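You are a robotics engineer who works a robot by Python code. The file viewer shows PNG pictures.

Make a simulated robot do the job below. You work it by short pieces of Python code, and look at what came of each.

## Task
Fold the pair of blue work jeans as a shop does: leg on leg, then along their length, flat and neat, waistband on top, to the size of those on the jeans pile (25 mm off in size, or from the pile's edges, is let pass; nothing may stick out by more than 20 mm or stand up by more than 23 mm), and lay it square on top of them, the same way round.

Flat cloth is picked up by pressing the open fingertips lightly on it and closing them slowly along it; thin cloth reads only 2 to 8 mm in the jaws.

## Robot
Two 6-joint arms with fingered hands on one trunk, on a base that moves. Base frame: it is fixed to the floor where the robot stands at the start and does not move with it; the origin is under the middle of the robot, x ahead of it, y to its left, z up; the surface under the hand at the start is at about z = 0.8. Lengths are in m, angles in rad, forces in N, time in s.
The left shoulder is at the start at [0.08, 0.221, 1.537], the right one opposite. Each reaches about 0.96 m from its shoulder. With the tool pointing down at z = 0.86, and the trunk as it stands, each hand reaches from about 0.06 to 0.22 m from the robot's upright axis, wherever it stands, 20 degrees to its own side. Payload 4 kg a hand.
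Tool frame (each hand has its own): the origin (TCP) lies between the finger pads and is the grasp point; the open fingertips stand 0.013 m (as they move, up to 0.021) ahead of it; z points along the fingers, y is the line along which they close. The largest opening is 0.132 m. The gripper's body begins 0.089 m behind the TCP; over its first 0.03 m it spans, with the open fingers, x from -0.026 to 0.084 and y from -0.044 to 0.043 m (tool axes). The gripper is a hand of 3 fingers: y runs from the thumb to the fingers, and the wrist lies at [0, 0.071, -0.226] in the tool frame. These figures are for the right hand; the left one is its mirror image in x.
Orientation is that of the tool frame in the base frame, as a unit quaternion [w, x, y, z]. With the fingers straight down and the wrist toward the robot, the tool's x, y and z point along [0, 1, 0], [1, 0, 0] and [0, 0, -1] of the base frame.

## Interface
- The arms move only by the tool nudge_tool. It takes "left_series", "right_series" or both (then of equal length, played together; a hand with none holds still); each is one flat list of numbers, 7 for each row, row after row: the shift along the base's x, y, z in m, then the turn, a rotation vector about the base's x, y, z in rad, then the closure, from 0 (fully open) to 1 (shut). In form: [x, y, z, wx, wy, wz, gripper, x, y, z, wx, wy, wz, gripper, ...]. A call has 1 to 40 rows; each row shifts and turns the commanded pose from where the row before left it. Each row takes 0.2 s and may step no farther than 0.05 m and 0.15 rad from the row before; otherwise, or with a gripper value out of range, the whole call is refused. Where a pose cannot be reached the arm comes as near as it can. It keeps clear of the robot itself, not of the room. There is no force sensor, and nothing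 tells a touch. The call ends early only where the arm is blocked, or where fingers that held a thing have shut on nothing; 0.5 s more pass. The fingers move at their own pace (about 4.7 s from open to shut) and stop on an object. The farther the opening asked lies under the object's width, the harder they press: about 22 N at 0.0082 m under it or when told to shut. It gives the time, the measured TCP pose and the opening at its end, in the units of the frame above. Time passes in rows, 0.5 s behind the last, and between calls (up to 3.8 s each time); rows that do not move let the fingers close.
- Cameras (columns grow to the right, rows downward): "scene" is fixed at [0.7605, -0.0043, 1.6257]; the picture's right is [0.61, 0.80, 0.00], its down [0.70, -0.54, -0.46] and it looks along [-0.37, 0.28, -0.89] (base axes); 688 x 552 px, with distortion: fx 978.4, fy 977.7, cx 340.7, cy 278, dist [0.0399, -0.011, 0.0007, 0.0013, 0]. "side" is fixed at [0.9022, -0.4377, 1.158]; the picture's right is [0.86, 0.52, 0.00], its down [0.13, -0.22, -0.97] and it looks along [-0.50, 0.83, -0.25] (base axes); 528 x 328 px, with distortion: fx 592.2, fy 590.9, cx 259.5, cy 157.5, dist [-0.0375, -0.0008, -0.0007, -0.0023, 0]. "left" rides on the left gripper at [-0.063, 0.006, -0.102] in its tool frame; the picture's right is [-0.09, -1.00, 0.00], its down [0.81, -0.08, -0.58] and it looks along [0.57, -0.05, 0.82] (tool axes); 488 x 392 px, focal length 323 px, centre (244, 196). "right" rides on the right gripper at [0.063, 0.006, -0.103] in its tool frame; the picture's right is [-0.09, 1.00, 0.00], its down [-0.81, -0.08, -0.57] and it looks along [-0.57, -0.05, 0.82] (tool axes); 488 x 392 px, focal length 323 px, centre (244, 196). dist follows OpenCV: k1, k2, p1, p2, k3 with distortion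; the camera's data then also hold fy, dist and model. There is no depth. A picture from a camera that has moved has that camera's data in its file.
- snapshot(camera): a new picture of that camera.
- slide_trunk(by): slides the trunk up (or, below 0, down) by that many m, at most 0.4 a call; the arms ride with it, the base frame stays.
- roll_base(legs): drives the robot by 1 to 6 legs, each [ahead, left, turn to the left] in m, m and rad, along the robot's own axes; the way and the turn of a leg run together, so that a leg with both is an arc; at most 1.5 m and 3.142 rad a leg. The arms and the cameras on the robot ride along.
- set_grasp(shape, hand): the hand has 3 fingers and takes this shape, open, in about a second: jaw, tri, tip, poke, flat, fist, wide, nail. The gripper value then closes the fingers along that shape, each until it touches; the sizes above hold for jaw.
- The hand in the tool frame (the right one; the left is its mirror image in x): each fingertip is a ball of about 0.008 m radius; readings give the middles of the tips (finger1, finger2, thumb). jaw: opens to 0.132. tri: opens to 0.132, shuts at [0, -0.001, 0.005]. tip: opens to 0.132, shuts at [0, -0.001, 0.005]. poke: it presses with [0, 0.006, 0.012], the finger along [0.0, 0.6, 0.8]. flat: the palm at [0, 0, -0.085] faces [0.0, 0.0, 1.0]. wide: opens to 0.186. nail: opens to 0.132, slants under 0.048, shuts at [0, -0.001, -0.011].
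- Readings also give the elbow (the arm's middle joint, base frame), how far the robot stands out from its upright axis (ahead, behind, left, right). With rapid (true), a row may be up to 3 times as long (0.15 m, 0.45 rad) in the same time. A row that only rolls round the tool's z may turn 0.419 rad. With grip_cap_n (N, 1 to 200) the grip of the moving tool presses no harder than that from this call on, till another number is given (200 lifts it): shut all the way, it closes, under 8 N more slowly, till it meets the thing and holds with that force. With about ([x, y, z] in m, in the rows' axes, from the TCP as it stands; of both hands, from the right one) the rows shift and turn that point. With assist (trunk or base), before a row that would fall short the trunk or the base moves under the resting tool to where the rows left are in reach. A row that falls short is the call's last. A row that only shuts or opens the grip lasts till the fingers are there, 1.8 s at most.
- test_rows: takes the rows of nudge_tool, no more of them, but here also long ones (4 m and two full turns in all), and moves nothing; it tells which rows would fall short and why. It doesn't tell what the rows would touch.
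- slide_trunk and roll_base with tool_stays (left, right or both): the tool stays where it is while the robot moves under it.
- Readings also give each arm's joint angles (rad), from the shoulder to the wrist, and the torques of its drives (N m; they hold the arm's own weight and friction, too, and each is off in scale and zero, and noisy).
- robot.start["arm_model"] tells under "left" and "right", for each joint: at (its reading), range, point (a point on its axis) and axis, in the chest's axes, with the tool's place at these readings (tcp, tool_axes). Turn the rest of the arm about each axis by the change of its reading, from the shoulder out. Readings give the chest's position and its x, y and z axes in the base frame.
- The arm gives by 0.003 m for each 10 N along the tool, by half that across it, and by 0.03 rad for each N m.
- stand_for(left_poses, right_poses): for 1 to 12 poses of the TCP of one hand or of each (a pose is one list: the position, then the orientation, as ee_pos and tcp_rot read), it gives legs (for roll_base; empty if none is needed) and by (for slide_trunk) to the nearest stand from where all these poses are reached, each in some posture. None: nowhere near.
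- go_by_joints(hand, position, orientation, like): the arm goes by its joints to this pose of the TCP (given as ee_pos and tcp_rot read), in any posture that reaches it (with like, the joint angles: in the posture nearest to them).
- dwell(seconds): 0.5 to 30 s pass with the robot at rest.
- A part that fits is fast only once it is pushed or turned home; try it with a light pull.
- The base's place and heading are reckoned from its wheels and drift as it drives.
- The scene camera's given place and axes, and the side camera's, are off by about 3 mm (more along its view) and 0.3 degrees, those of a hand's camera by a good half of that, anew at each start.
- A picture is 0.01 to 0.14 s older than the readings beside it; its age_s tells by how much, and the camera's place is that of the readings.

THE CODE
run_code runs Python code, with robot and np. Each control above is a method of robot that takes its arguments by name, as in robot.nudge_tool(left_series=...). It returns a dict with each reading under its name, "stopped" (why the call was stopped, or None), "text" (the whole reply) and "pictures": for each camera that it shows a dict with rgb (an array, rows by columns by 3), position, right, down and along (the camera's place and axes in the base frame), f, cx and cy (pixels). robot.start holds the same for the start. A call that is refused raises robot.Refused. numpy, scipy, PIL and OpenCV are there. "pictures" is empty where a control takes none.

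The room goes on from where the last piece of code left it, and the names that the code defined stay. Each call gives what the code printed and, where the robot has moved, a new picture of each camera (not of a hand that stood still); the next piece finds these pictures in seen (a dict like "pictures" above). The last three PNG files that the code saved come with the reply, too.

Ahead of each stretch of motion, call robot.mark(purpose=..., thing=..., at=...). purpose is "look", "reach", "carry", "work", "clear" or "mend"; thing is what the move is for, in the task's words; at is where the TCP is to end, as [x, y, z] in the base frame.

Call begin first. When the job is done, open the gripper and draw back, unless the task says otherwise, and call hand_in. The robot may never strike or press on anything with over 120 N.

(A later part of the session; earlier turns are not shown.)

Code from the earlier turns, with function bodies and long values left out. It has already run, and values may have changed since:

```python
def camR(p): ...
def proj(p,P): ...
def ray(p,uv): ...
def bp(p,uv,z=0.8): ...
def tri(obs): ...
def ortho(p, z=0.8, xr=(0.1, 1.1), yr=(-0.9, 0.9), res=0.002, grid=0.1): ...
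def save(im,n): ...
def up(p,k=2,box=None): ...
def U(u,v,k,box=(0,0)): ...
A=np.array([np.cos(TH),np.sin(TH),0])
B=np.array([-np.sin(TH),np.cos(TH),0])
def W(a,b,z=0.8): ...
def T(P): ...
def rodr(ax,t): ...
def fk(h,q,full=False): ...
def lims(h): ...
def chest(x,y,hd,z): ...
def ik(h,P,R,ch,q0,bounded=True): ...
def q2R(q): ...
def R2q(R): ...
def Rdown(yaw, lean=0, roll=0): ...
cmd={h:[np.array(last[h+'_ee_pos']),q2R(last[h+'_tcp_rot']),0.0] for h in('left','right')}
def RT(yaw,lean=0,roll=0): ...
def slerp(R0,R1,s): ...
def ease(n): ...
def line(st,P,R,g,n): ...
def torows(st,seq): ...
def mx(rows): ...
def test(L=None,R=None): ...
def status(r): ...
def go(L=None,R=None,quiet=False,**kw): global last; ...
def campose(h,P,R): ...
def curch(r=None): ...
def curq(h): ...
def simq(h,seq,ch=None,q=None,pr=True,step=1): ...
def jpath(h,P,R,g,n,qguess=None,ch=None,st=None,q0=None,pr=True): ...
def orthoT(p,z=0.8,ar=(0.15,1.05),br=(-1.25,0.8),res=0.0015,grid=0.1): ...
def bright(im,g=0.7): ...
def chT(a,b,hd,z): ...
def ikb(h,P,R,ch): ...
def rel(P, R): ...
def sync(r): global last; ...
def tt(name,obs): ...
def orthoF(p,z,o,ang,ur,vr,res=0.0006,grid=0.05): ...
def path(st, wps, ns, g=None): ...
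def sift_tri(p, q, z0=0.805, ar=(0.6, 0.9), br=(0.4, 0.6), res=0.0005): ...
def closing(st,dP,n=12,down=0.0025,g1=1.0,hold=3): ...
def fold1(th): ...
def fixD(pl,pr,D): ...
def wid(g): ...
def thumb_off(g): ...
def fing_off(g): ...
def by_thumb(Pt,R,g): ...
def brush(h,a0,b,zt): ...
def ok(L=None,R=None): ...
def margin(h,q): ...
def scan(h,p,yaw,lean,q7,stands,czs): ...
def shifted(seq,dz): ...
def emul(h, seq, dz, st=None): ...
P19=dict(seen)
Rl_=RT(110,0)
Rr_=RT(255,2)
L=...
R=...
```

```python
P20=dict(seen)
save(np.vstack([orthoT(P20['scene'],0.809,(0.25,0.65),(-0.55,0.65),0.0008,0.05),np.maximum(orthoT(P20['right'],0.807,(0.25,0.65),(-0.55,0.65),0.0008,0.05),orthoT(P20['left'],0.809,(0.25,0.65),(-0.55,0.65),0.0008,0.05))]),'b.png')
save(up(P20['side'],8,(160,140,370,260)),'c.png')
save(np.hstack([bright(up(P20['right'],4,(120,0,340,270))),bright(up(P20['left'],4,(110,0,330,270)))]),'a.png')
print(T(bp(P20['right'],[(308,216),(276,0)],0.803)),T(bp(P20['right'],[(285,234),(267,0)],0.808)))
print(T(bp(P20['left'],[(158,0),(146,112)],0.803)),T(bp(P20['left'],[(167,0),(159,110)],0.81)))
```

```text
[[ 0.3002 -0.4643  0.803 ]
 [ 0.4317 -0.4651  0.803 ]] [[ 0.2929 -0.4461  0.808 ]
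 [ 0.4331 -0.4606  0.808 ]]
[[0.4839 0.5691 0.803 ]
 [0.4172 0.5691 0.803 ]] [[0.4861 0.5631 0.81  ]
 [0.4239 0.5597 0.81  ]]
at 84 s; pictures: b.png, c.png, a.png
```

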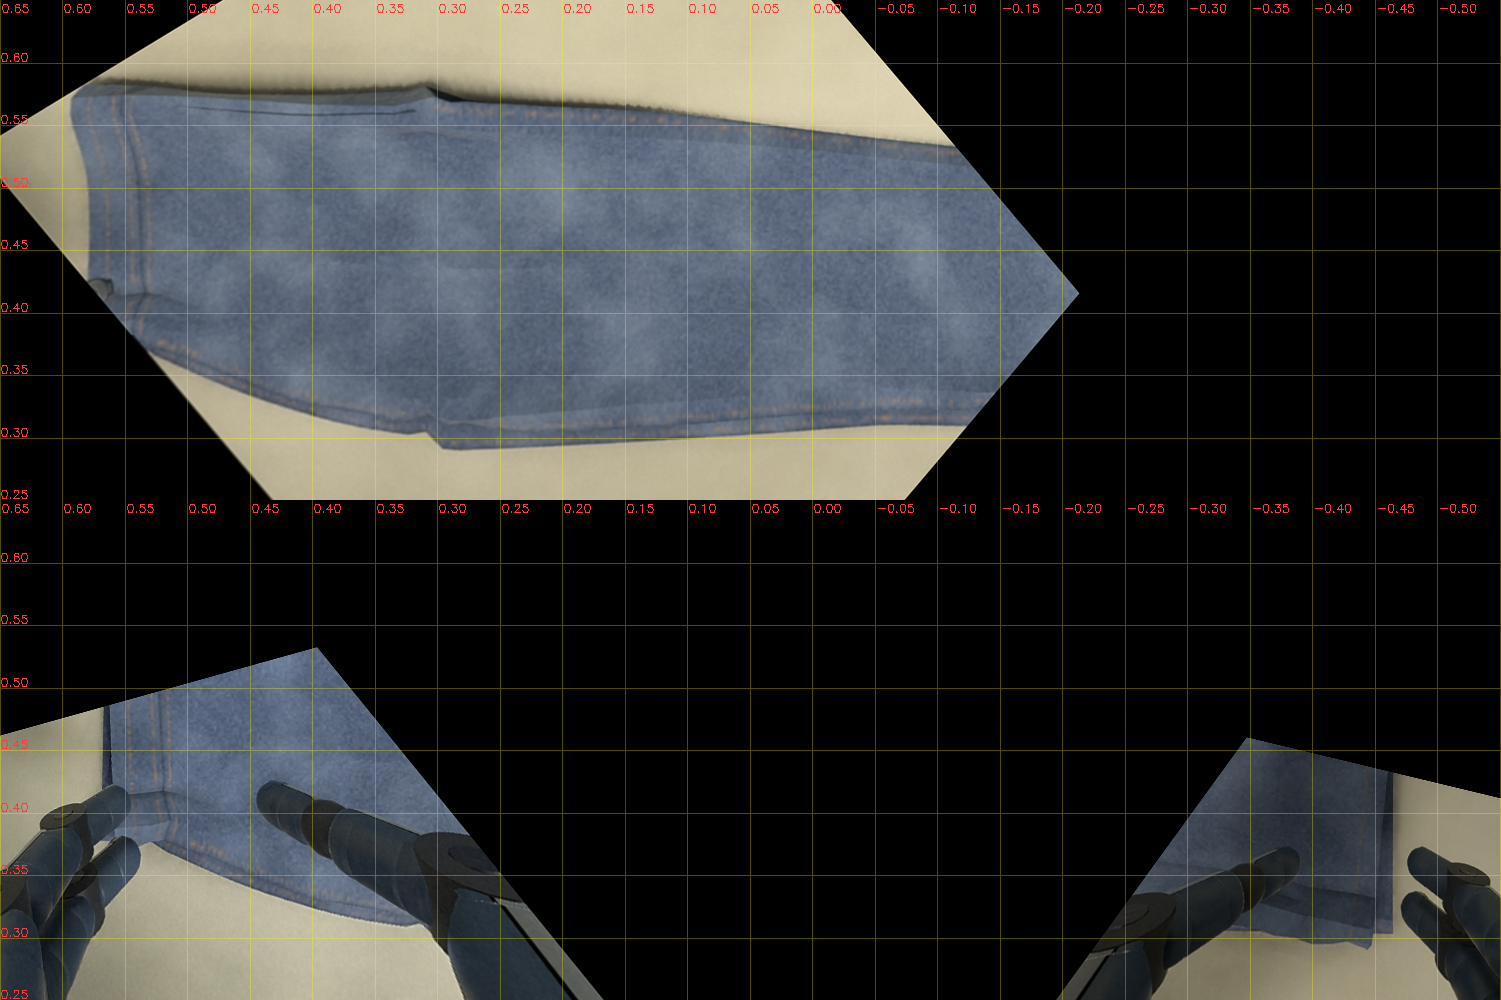

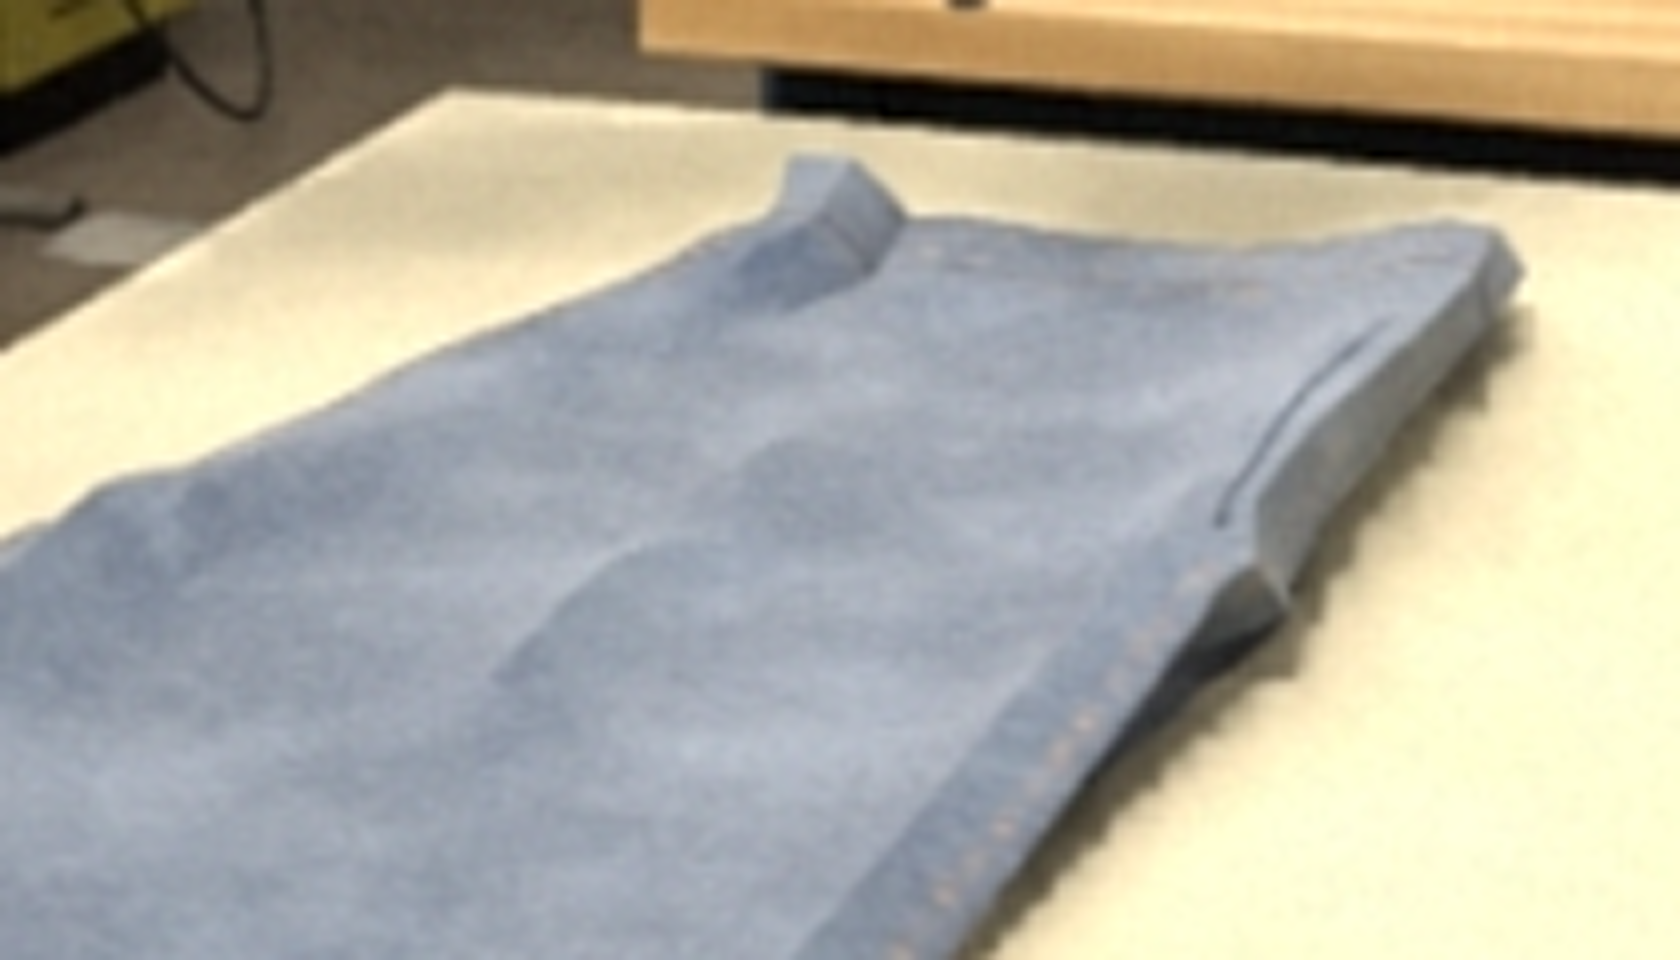

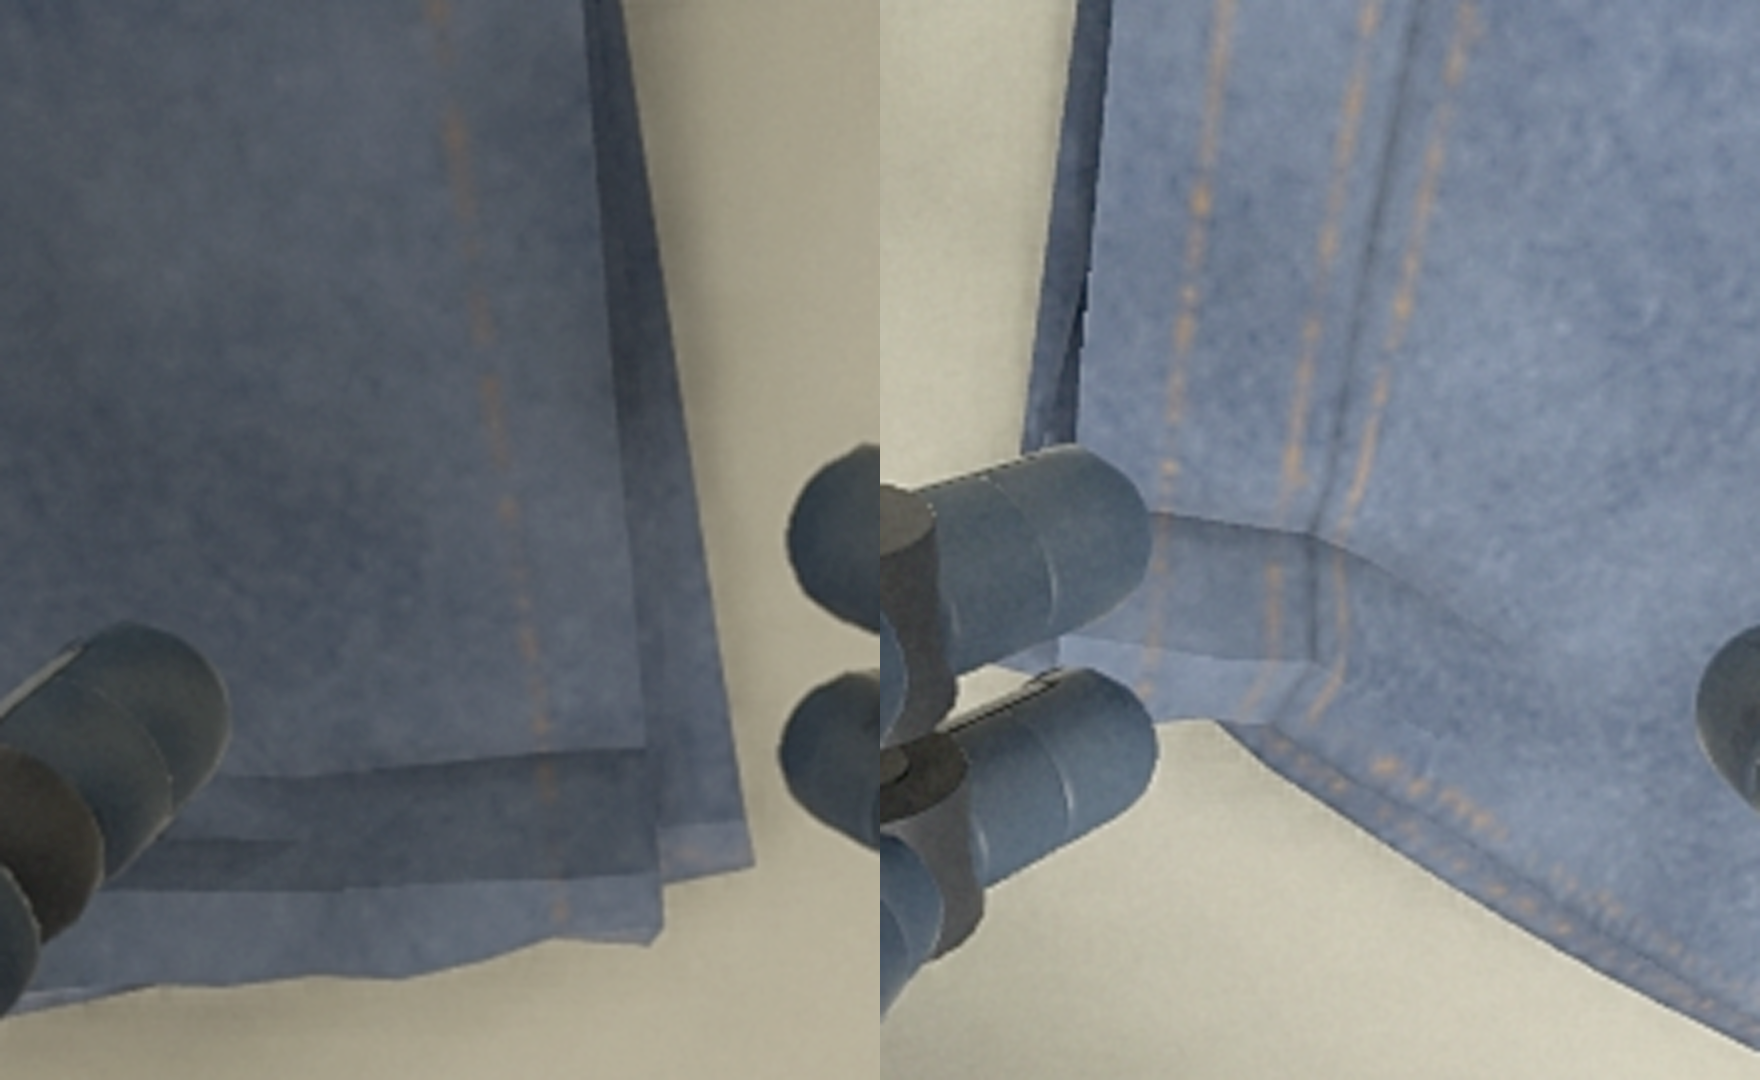

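```python
def by_fing(Pf,R,g): return (Pf-R@fing_off(g),R,g)
gH=0.545; RH=RT(270,-4); aH=0.392
h0=by_fing(W(aH,-0.4765,0.8073),RH,gH)
print(T(h0[0]),'thumb',T(h0[0]+RH@thumb_off(gH)))
S=path(cmd['right'],[(h0[0]+[0,0,0.022],RH,gH),(h0[0]+[0,0,0.003],RH,gH),h0],[4,2,1])
C=closing(list(S[-1]),0.028*B,n=12,down=0.0,hold=3)
p0=T(C[-1][0])
def arc(p0,p1,h,n,yaw,leans,rolls=(0,0,0),g=1.0,t0=0,t1=1):
    out=[]
    for s in t0+(t1-t0)*ease(n):
        th=np.pi*s; k=(1-np.cos(th))/2
        p=p0+(np.array(p1)-p0)*k; p[2]=p0[2]+(p1[2]-p0[2])*s+h*np.sin(th)
        xs=np.linspace(0,1,len(leans)); out.append((W(*p),RT(np.interp(s,np.linspace(0,1,len(yaw)),yaw),np.interp(s,xs,leans),np.interp(s,np.linspace(0,1,len(rolls)),rolls)),g))
    return out
F=arc(p0,(0.40,0.04,0.84),0.18,22,(270,270),(-4,-12,-10,0,5),(0,0,0))
simq('right',S+C,step=8); qs,e=simq('right',F,step=2,q=np.array([0.7,0.3,1.0,0.6,-1.8,0.9]))
print(RT(270,0,10)[:,2]@A, RT(90,0,10)[:,2]@A)
```

```text
[ 0.392  -0.439   0.8149] thumb [ 0.392  -0.3998  0.8137]
0 [ 0.67  0.19  1.37  0.59 -1.9   1.1 ] 0.0000
8 [ 0.69  0.3   1.05  0.59 -1.85  0.89] 0.0000
16 [ 0.66  0.26  1.1   0.6  -1.84  0.93] 0.0000
22 [ 0.65  0.24  1.12  0.61 -1.84  0.94] 0.0000
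0 [ 0.65  0.24  1.17  0.63 -1.89  0.97] 0.0000
2 [ 0.65  0.21  1.31  0.69 -1.99  1.05] 0.0000
4 [ 0.61  0.14  1.51  0.78 -2.01  1.21] 0.0187
6 [ 0.54  0.07  1.71  0.89 -2.01  1.4 ] 0.0277
8 [ 0.39  0.02  1.88  0.94 -2.01  1.59] 0.0171
10 [ 0.19  0.01  1.95  0.95 -1.96  1.76] 0.0000
12 [-0.07 -0.    1.96  0.82 -1.8   1.9 ] 0.0000
14 [-0.29  0.03  1.86  0.68 -1.63  1.99] 0.0000
16 [-0.42  0.06  1.71  0.61 -1.48  2.03] 0.0000
18 [-0.49  0.1   1.56  0.57 -1.36  2.02] 0.0000
20 [-0.51  0.12  1.43  0.56 -1.27  1.99] 0.0000
21 [-0.52  0.13  1.38  0.56 -1.23  1.97] 0.0000
0.1736481776669303 -0.1736481776669303
at 84 s; pictures: none, as the robot has not moved
```

```python
for leans,rolls,yaws in [((-4,0,0,0,0),(0,10,10,0,0),(270,270)),((-4,-8,-10,0,0),(0,12,6,0,0),(270,270)),((-4,-8,-10,0,0),(0,5,0,0,0),(270,255,262,270,270)),((-4,0,0,0,0),(0,4,4,0,0),(270,255,258,270,270))]:
    F=arc(p0,(0.40,0.04,0.84),0.18,22,yaws,leans,rolls)
    qs,e=simq('right',F,pr=False,q=np.array([0.65,0.24,1.12,0.6,-1.84,0.94])); print(leans,rolls,yaws,round(e,4),qs[:,4].round(2))
```

```text
(-4, 0, 0, 0, 0) (0, 10, 10, 0, 0) (270, 270) 0.0 [-1.87 -1.91 -1.94 -1.97 -1.98 -1.99 -1.98 -1.98 -1.95 -1.9  -1.83 -1.79 -1.74 -1.68 -1.62 -1.55 -1.48 -1.41 -1.34 -1.29 -1.25 -1.22]
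(-4, -8, -10, 0, 0) (0, 12, 6, 0, 0) (270, 270) 0.0025 [-1.88 -1.92 -1.96 -1.99 -2.01 -2.01 -2.01 -2.01 -2.   -1.95 -1.9  -1.83 -1.75 -1.69 -1.62 -1.55 -1.48 -1.41 -1.34 -1.29 -1.25 -1.22]
(-4, -8, -10, 0, 0) (0, 5, 0, 0, 0) (270, 255, 262, 270, 270) 0.0 [-1.87 -1.9  -1.92 -1.94 -1.94 -1.92 -1.92 -1.93 -1.93 -1.91 -1.87 -1.81 -1.75 -1.68 -1.62 -1.55 -1.48 -1.41 -1.34 -1.29 -1.25 -1.22]
(-4, 0, 0, 0, 0) (0, 4, 4, 0, 0) (270, 255, 258, 270, 270) 0.0 [-1.86 -1.89 -1.9  -1.91 -1.91 -1.9  -1.89 -1.89 -1.87 -1.84 -1.78 -1.75 -1.71 -1.67 -1.62 -1.55 -1.48 -1.41 -1.34 -1.29 -1.25 -1.22]
at 84 s; pictures: none, as the robot has not moved
```

```python
if ok(None,S+C):
    robot.mark(purpose='reach',thing='both hems of the jeans',at=list(C[-1][0]))
    r=go(R=S+C)
```

```text
R 23 (np.float64(0.0108), np.float64(0.046))
every row is in reach
t 88.6 stopped None base [-0.0461, -0.0083, 0.214] chest [-0.044, -0.0088, 1.4994]
left abz [0.4499 0.51   0.9101] err [-0.0001 -0.      0.0001] rot [-0.004 -0.001  0.003] w 0.0518 q [0.731, 0.452, 0.0, 1.107, 0.623, -1.904, 1.126] 
   tq [-0.52, 15.57, -0.1, 6.0, 0.34, -0.4, -0.13] tips [[-0.0117, 0.0337, 0.0049], [0.0117, 0.0336, 0.0046], [-0.0014, -0.035, 0.0042]]
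right abz [ 0.3932 -0.4124  0.8167] err [ 0.0012 -0.0015  0.0018] rot [-0.005 -0.002  0.006] w 0.0158 q [0.654, 0.243, 0.0, 1.124, 0.604, -1.841, 0.93] 
   tq [-1.06, 13.66, -0.31, 4.05, 0.26, -0.16, -0.2] tips [[0.0123, 0.0106, 0.0033], [-0.012, 0.0111, 0.0028], [0.0, -0.0097, -0.0001]]
at 89 s; pictures: scene, right, side
```

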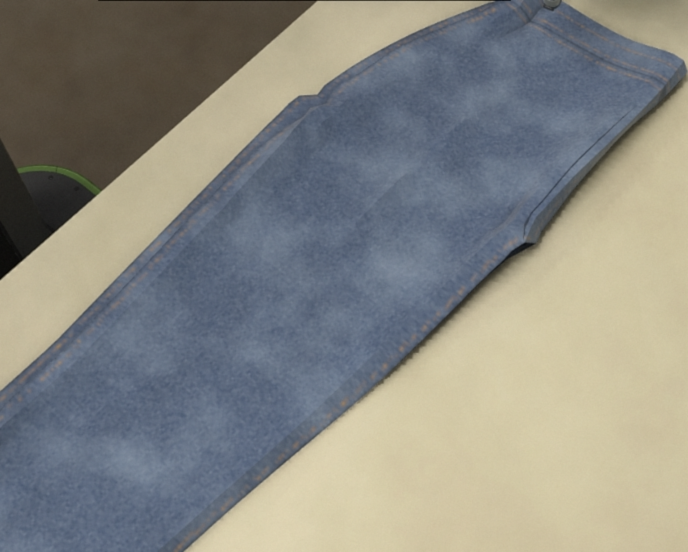

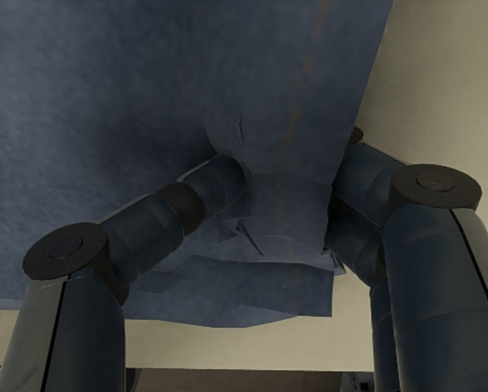

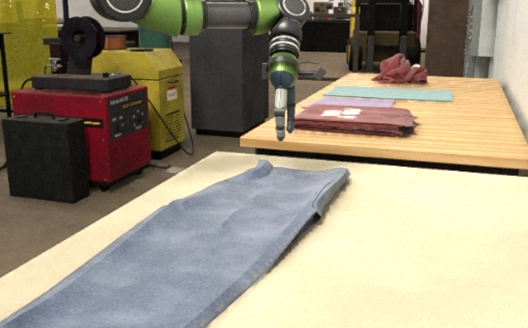

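```python
P21=dict(seen)
save(bright(up(P21['right'],4,(130,0,460,392)),0.55),'a.png')
save(np.vstack([orthoT(P20['scene'],0.809,(0.25,0.62),(-0.25,0.65),0.0008,0.05),orthoT(P21['scene'],0.809,(0.25,0.62),(-0.25,0.65),0.0008,0.05)]),'b.png')
```

```text
at 89 s; pictures: a.png, b.png
```

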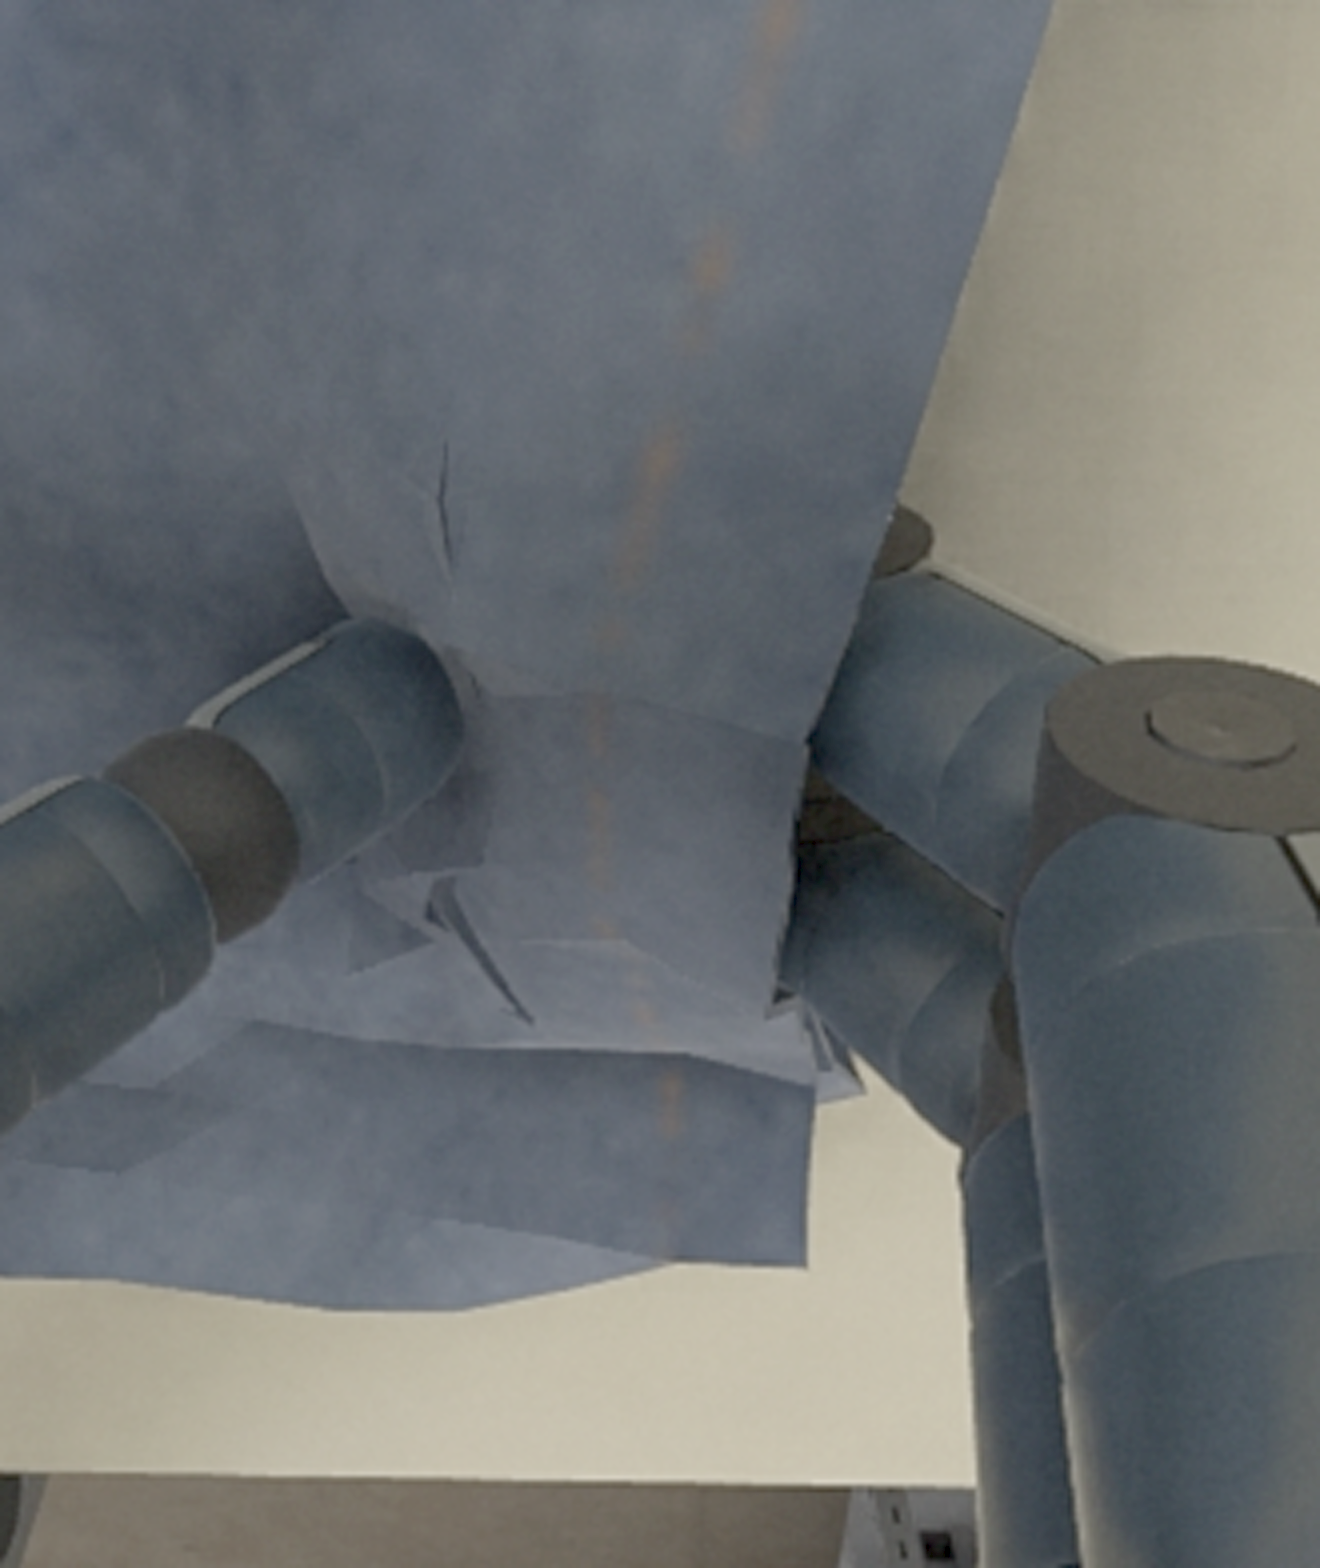

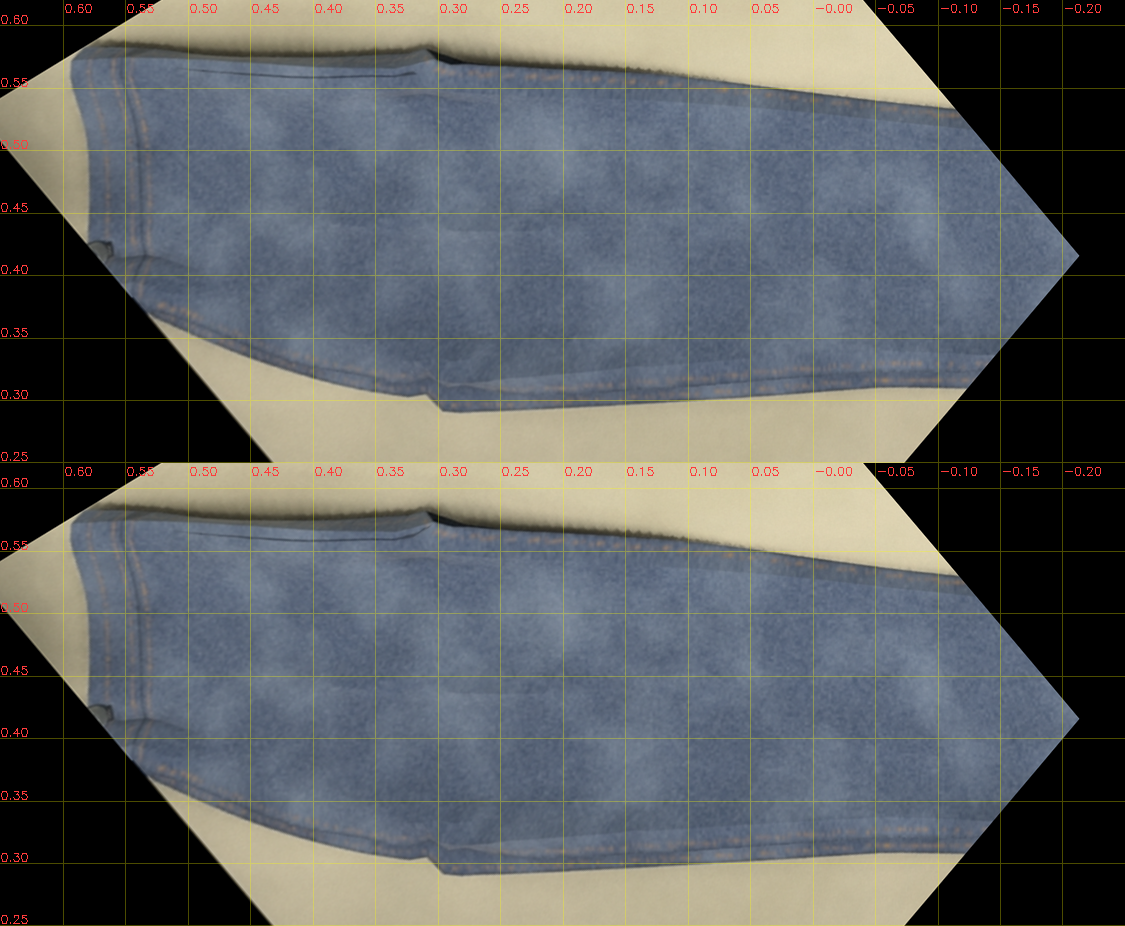

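```python
p0=T(cmd['right'][0]); p1=(0.398,0.05,0.842)
kw=dict(yaw=(270,255,258,270,270),leans=(-4,0,0,5,10),rolls=(0,4,4,0,0))
F1=arc(p0,p1,0.185,7,t0=0,t1=0.25,**kw)
if ok(None,F1):
    robot.mark(purpose='work',thing='jeans: fold the hems over',at=list(W(*p1)))
    r=go(R=F1)
```

```text
R 7 (np.float64(0.0287), np.float64(0.052))
every row is in reach
t 90.6 stopped None base [-0.0461, -0.0083, 0.214] chest [-0.0435, -0.0085, 1.4993]
left abz [0.4504 0.51   0.91  ] err [ 0.0004 -0.      0.    ] rot [-0.004 -0.001  0.003] w 0.0518 q [0.731, 0.452, 0.0, 1.107, 0.623, -1.904, 1.126] 
   tq [-0.42, 15.79, 0.09, 6.14, 0.36, -0.39, -0.14] tips [[-0.0117, 0.0337, 0.0049], [0.0117, 0.0336, 0.0046], [-0.0014, -0.035, 0.0042]]
right abz [ 0.3941 -0.3431  0.9526] err [0.0012 0.0003 0.0001] rot [ 0.002 -0.     0.003] w 0.0086 q [0.52, -0.003, 0.0, 1.843, 0.735, -1.888, 1.503] 
   tq [-0.4, 12.94, -0.15, 7.31, 0.41, 0.24, -0.14] tips [[0.0113, 0.0087, 0.0038], [-0.0125, 0.0065, 0.0027], [0.0008, -0.0056, 0.0001]]
at 91 s; pictures: scene, right, side
```

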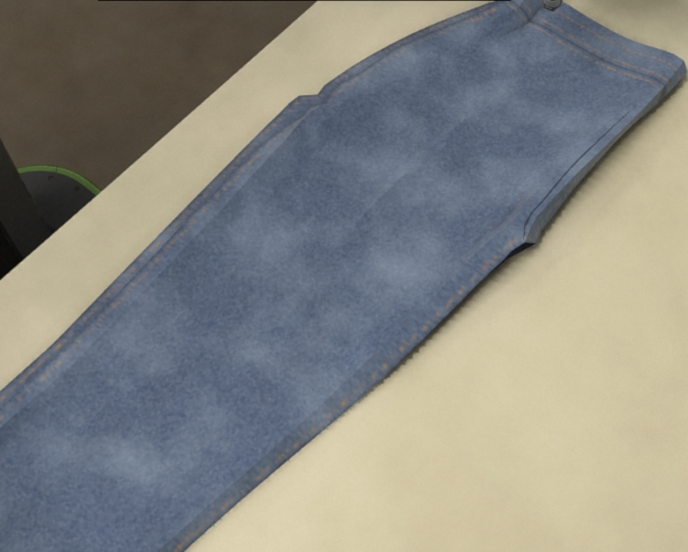

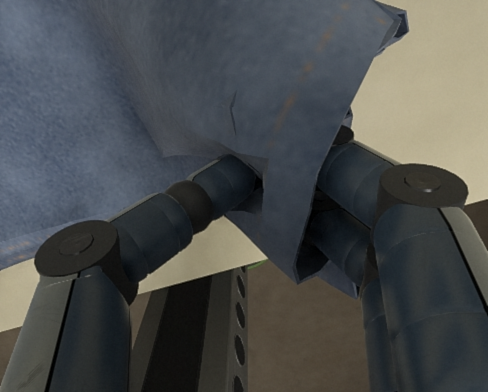

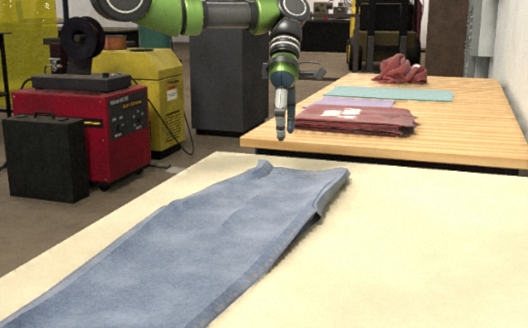

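```python
P22=dict(seen)
print(proj(P22['right'],[W(0.30,-0.465),W(0.39,-0.465),W(0.48,-0.465),W(0.39,-0.42),W(0.30,-0.35)]))
F2=arc(p0,p1,0.185,14,t0=0.25,t1=0.88,**kw)
if ok(None,F2): r=go(R=F2)
```

```text
[[ 419.1941  142.4742]
 [ 408.9014   30.0999]
 [ 393.792  -134.8617]
 [ 345.6237   53.6011]
 [ 287.7769  182.8659]]
R 14 (np.float64(0.0414), np.float64(0.054))
every row is in reach
t 94.3 stopped None base [-0.0461, -0.0083, 0.214] chest [-0.0437, -0.0074, 1.4993]
left abz [0.4503 0.5104 0.9097] err [ 0.0003  0.0004 -0.0003] rot [-0.006 -0.001  0.003] w 0.0518 q [0.73, 0.45, 0.0, 1.11, 0.623, -1.906, 1.126] 
   tq [-0.43, 16.05, -0.11, 5.69, 0.34, -0.37, -0.17] tips [[-0.0117, 0.0337, 0.0049], [0.0117, 0.0336, 0.0046], [-0.0014, -0.035, 0.0042]]
right abz [0.398  0.034  0.9065] err [ 0.0002  0.0002 -0.0004] rot [-0.002 -0.004  0.   ] w 0.0083 q [-0.534, 0.105, 0.0, 1.606, 0.483, -1.415, 2.098] 
   tq [1.11, 16.39, 0.47, 8.06, 0.26, 0.36, -0.02] tips [[0.0113, 0.0087, 0.0038], [-0.0125, 0.0065, 0.0027], [0.0008, -0.0056, 0.0001]]
at 94 s; pictures: scene, right, side
```

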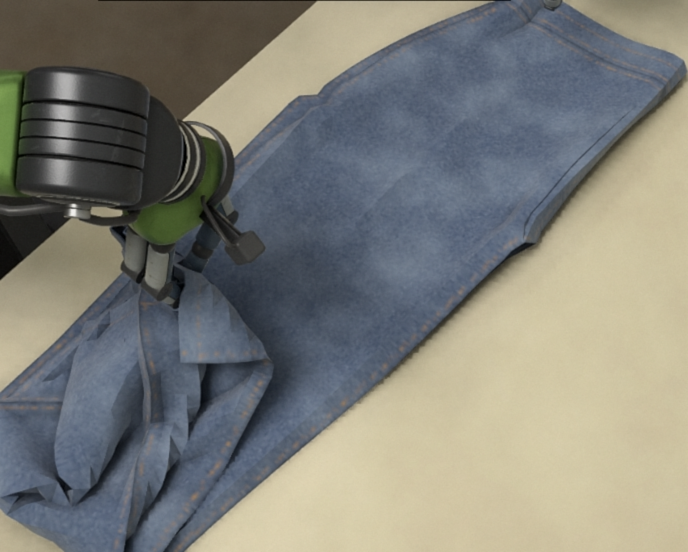

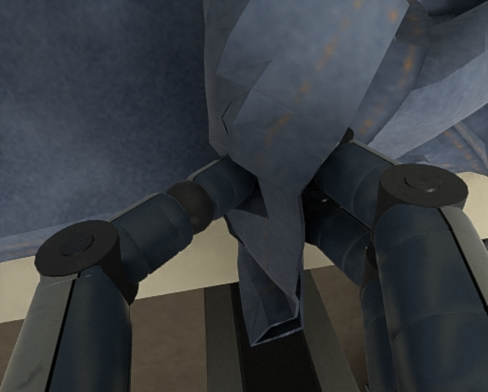

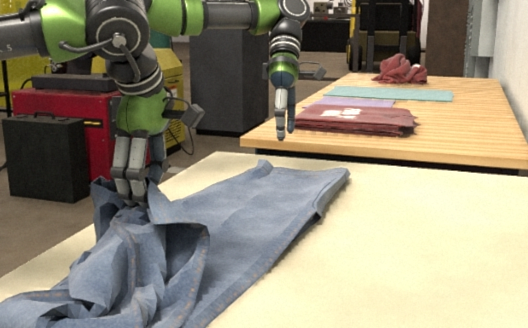

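```python
P23=dict(seen)
save(bright(up(P23['scene'],4,(0,200,330,552))),'a.png')
save(up(P23['side'],6,(0,150,260,328)),'b.png')
save(bright(up(P23['right'],3)),'c.png')
```

```text
at 94 s; pictures: a.png, b.png, c.png
```

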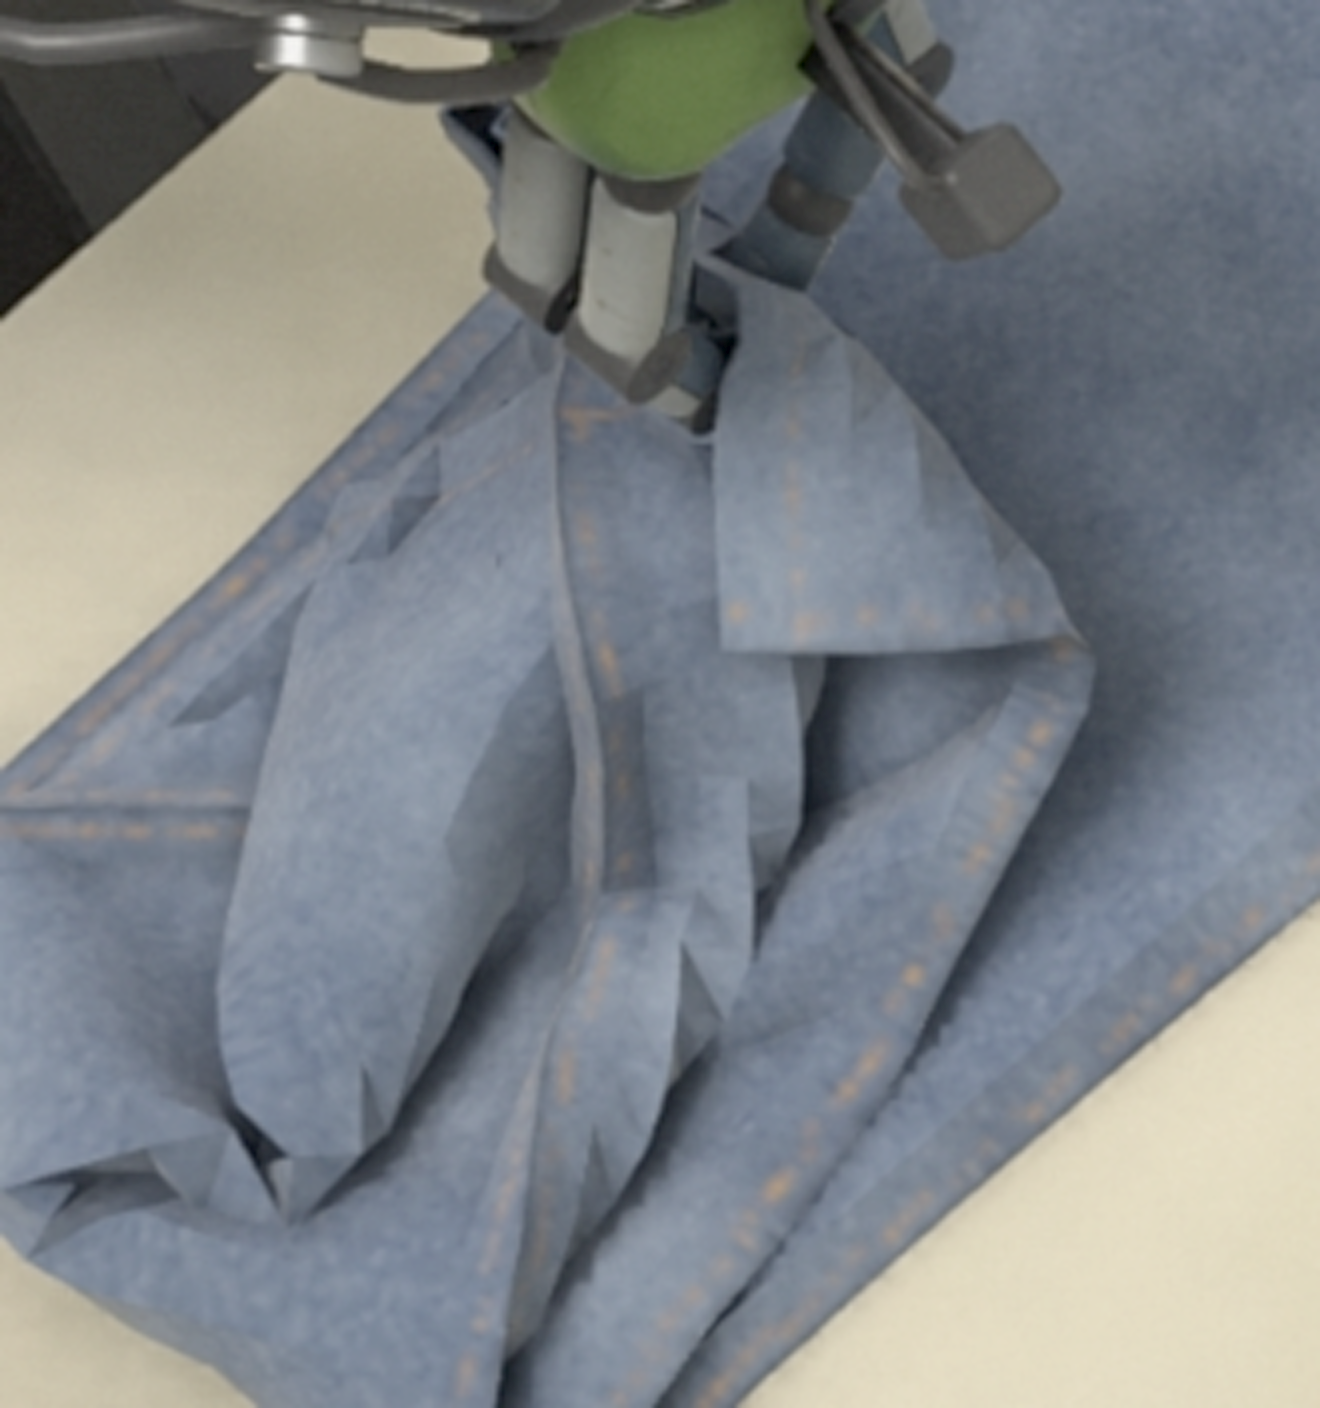

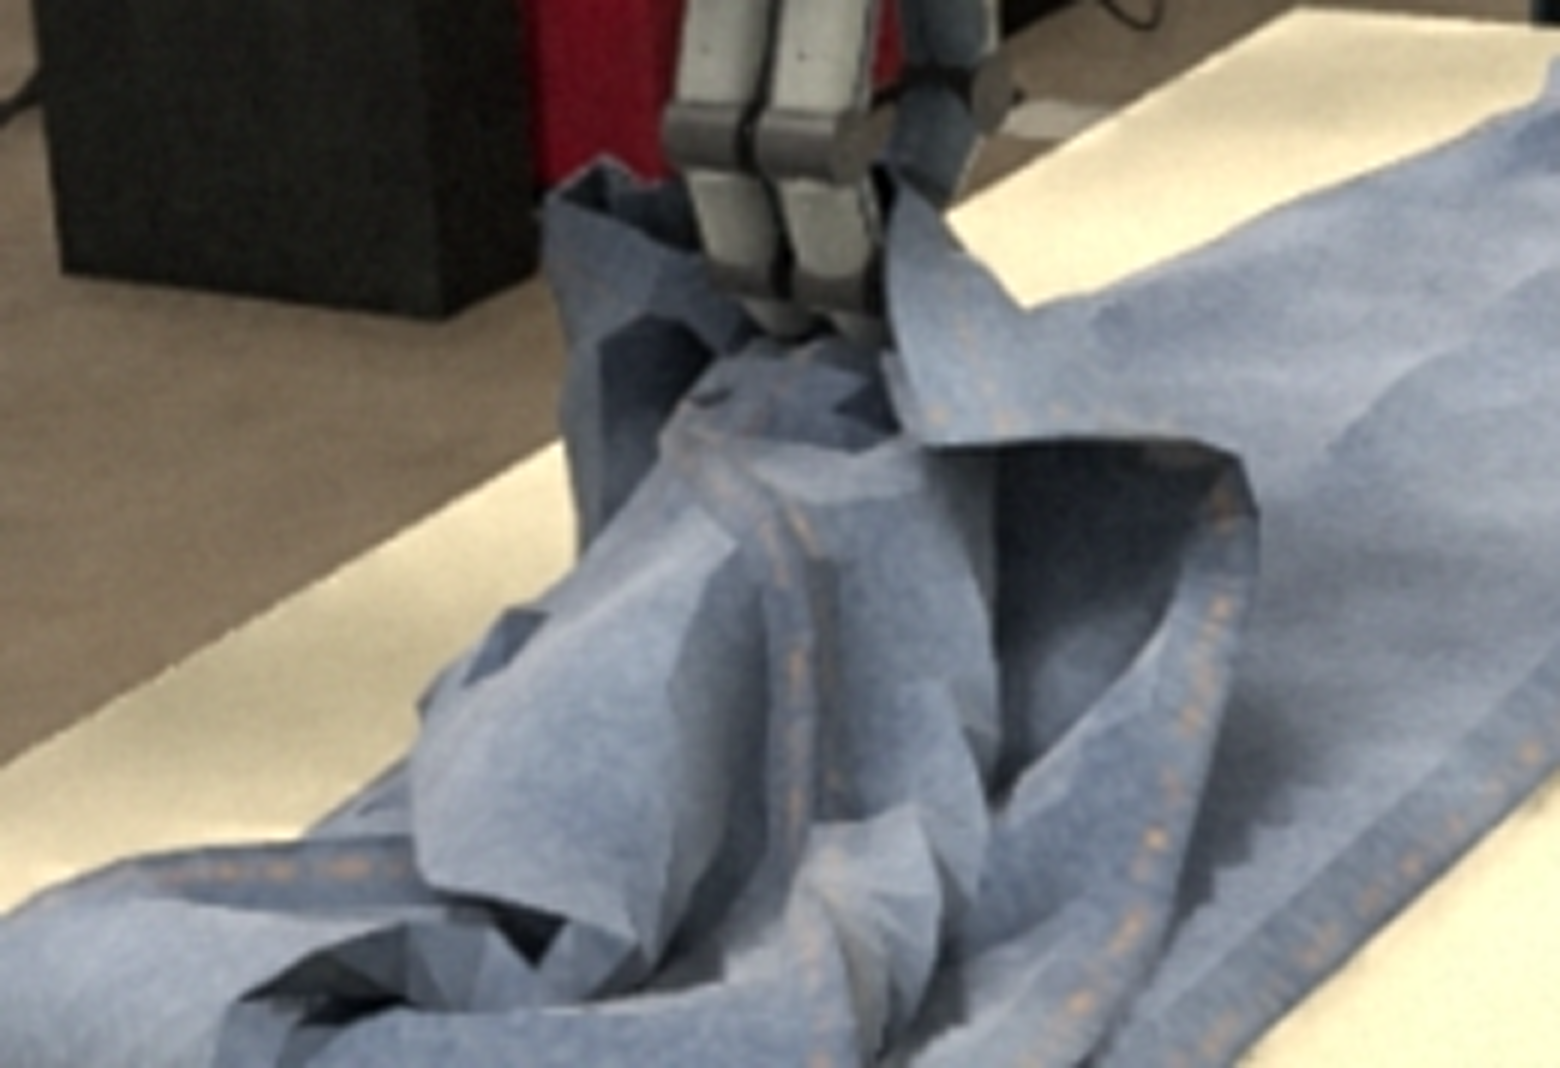

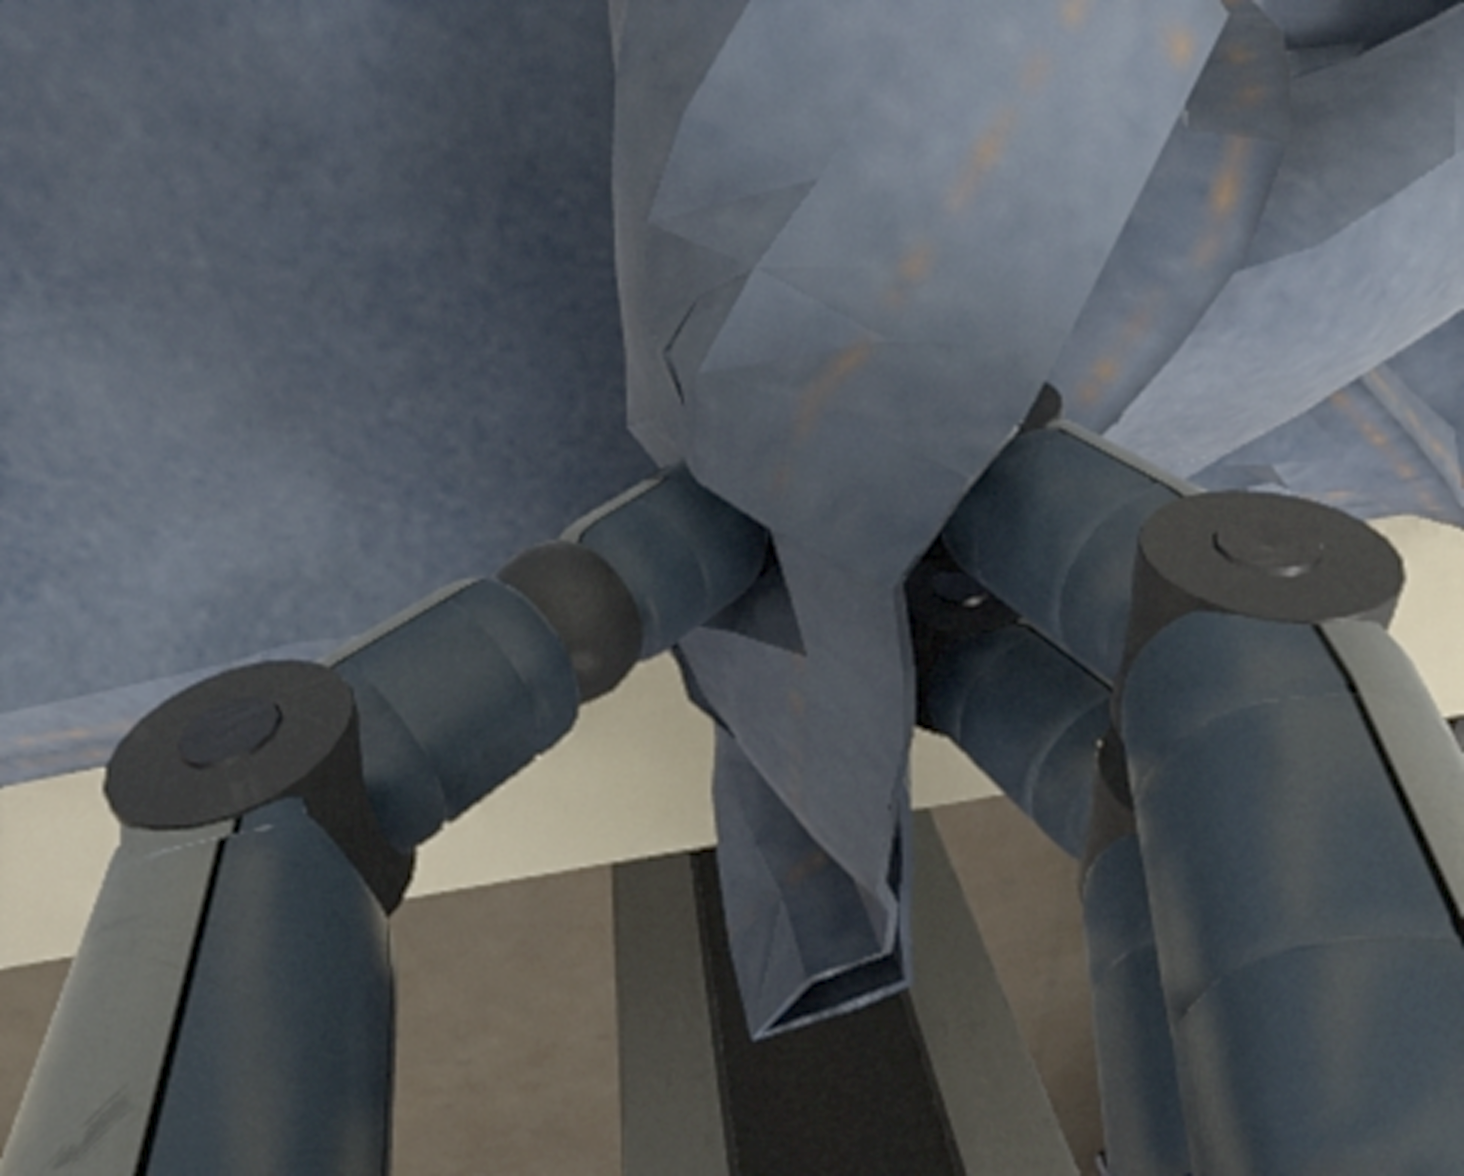

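```python
wp=[(W(0.398,0.052,0.868),RT(270,14),1.0),(W(0.398,0.058,0.842),RT(270,18),1.0),
    by_fing(W(0.398,0.056,0.841),RT(270,10),0.75),by_fing(W(0.398,0.075,0.834),RT(270,0),0.55),by_fing(W(0.398,0.125,0.834),RT(270,0),0.5),
    (W(0.40,0.185,0.885),RT(270,0),0.5),(W(0.43,0.13,0.98),RT(270,5),0.4),(W(0.46,-0.05,1.0),RT(270,5,5),0.3)]
S=path(cmd['right'],wp,[3,3,6,4,4,3,4,6])
simq('right',S,step=5)
if ok(None,S):
    robot.mark(purpose='clear',thing='hems of the jeans',at=list(S[-1][0]))
    r=go(R=S)
```

```text
0 [-0.56  0.14  1.53  0.45 -1.39  2.11] 0.0000
5 [-0.65  0.24  1.26  0.32 -1.27  2.16] 0.0000
10 [-0.64  0.22  1.28  0.43 -1.22  2.11] 0.0000
15 [-0.62  0.21  1.25  0.63 -1.1   2.  ] 0.0000
20 [-0.72  0.33  1.11  0.6  -1.02  2.08] 0.0000
25 [-0.68  0.34  1.46  0.49 -1.39  2.26] 0.0000
30 [-0.44  0.22  1.72  0.52 -1.6   2.1 ] 0.0000
32 [-0.29  0.16  1.81  0.57 -1.68  1.97] 0.0000
R 33 (np.float64(0.0386), np.float64(0.044))
every row is in reach
t 101.7 stopped None base [-0.0461, -0.0083, 0.214] chest [-0.0435, -0.0079, 1.4993]
left abz [0.4502 0.5103 0.9098] err [ 0.0002  0.0003 -0.0002] rot [-0.006 -0.001  0.003] w 0.0518 q [0.731, 0.452, 0.0, 1.108, 0.623, -1.906, 1.126] 
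   tq [-0.25, 16.19, 0.04, 5.69, 0.3, -0.29, -0.19] tips [[-0.0117, 0.0337, 0.0049], [0.0117, 0.0336, 0.0046], [-0.0014, -0.035, 0.0042]]
right abz [ 0.4601 -0.05    1.0003] err [0.0001 0.     0.0003] rot [0.005 0.001 0.003] w 0.0925 q [-0.284, 0.147, 0.0, 1.82, 0.571, -1.676, 1.963] 
   tq [-0.25, 17.52, -0.25, 6.96, 0.06, 0.16, -0.05] tips [[0.0116, 0.0543, 0.0048], [-0.0127, 0.0534, 0.0049], [0.0, -0.0552, 0.0046]]
at 102 s; pictures: scene, right, side
```

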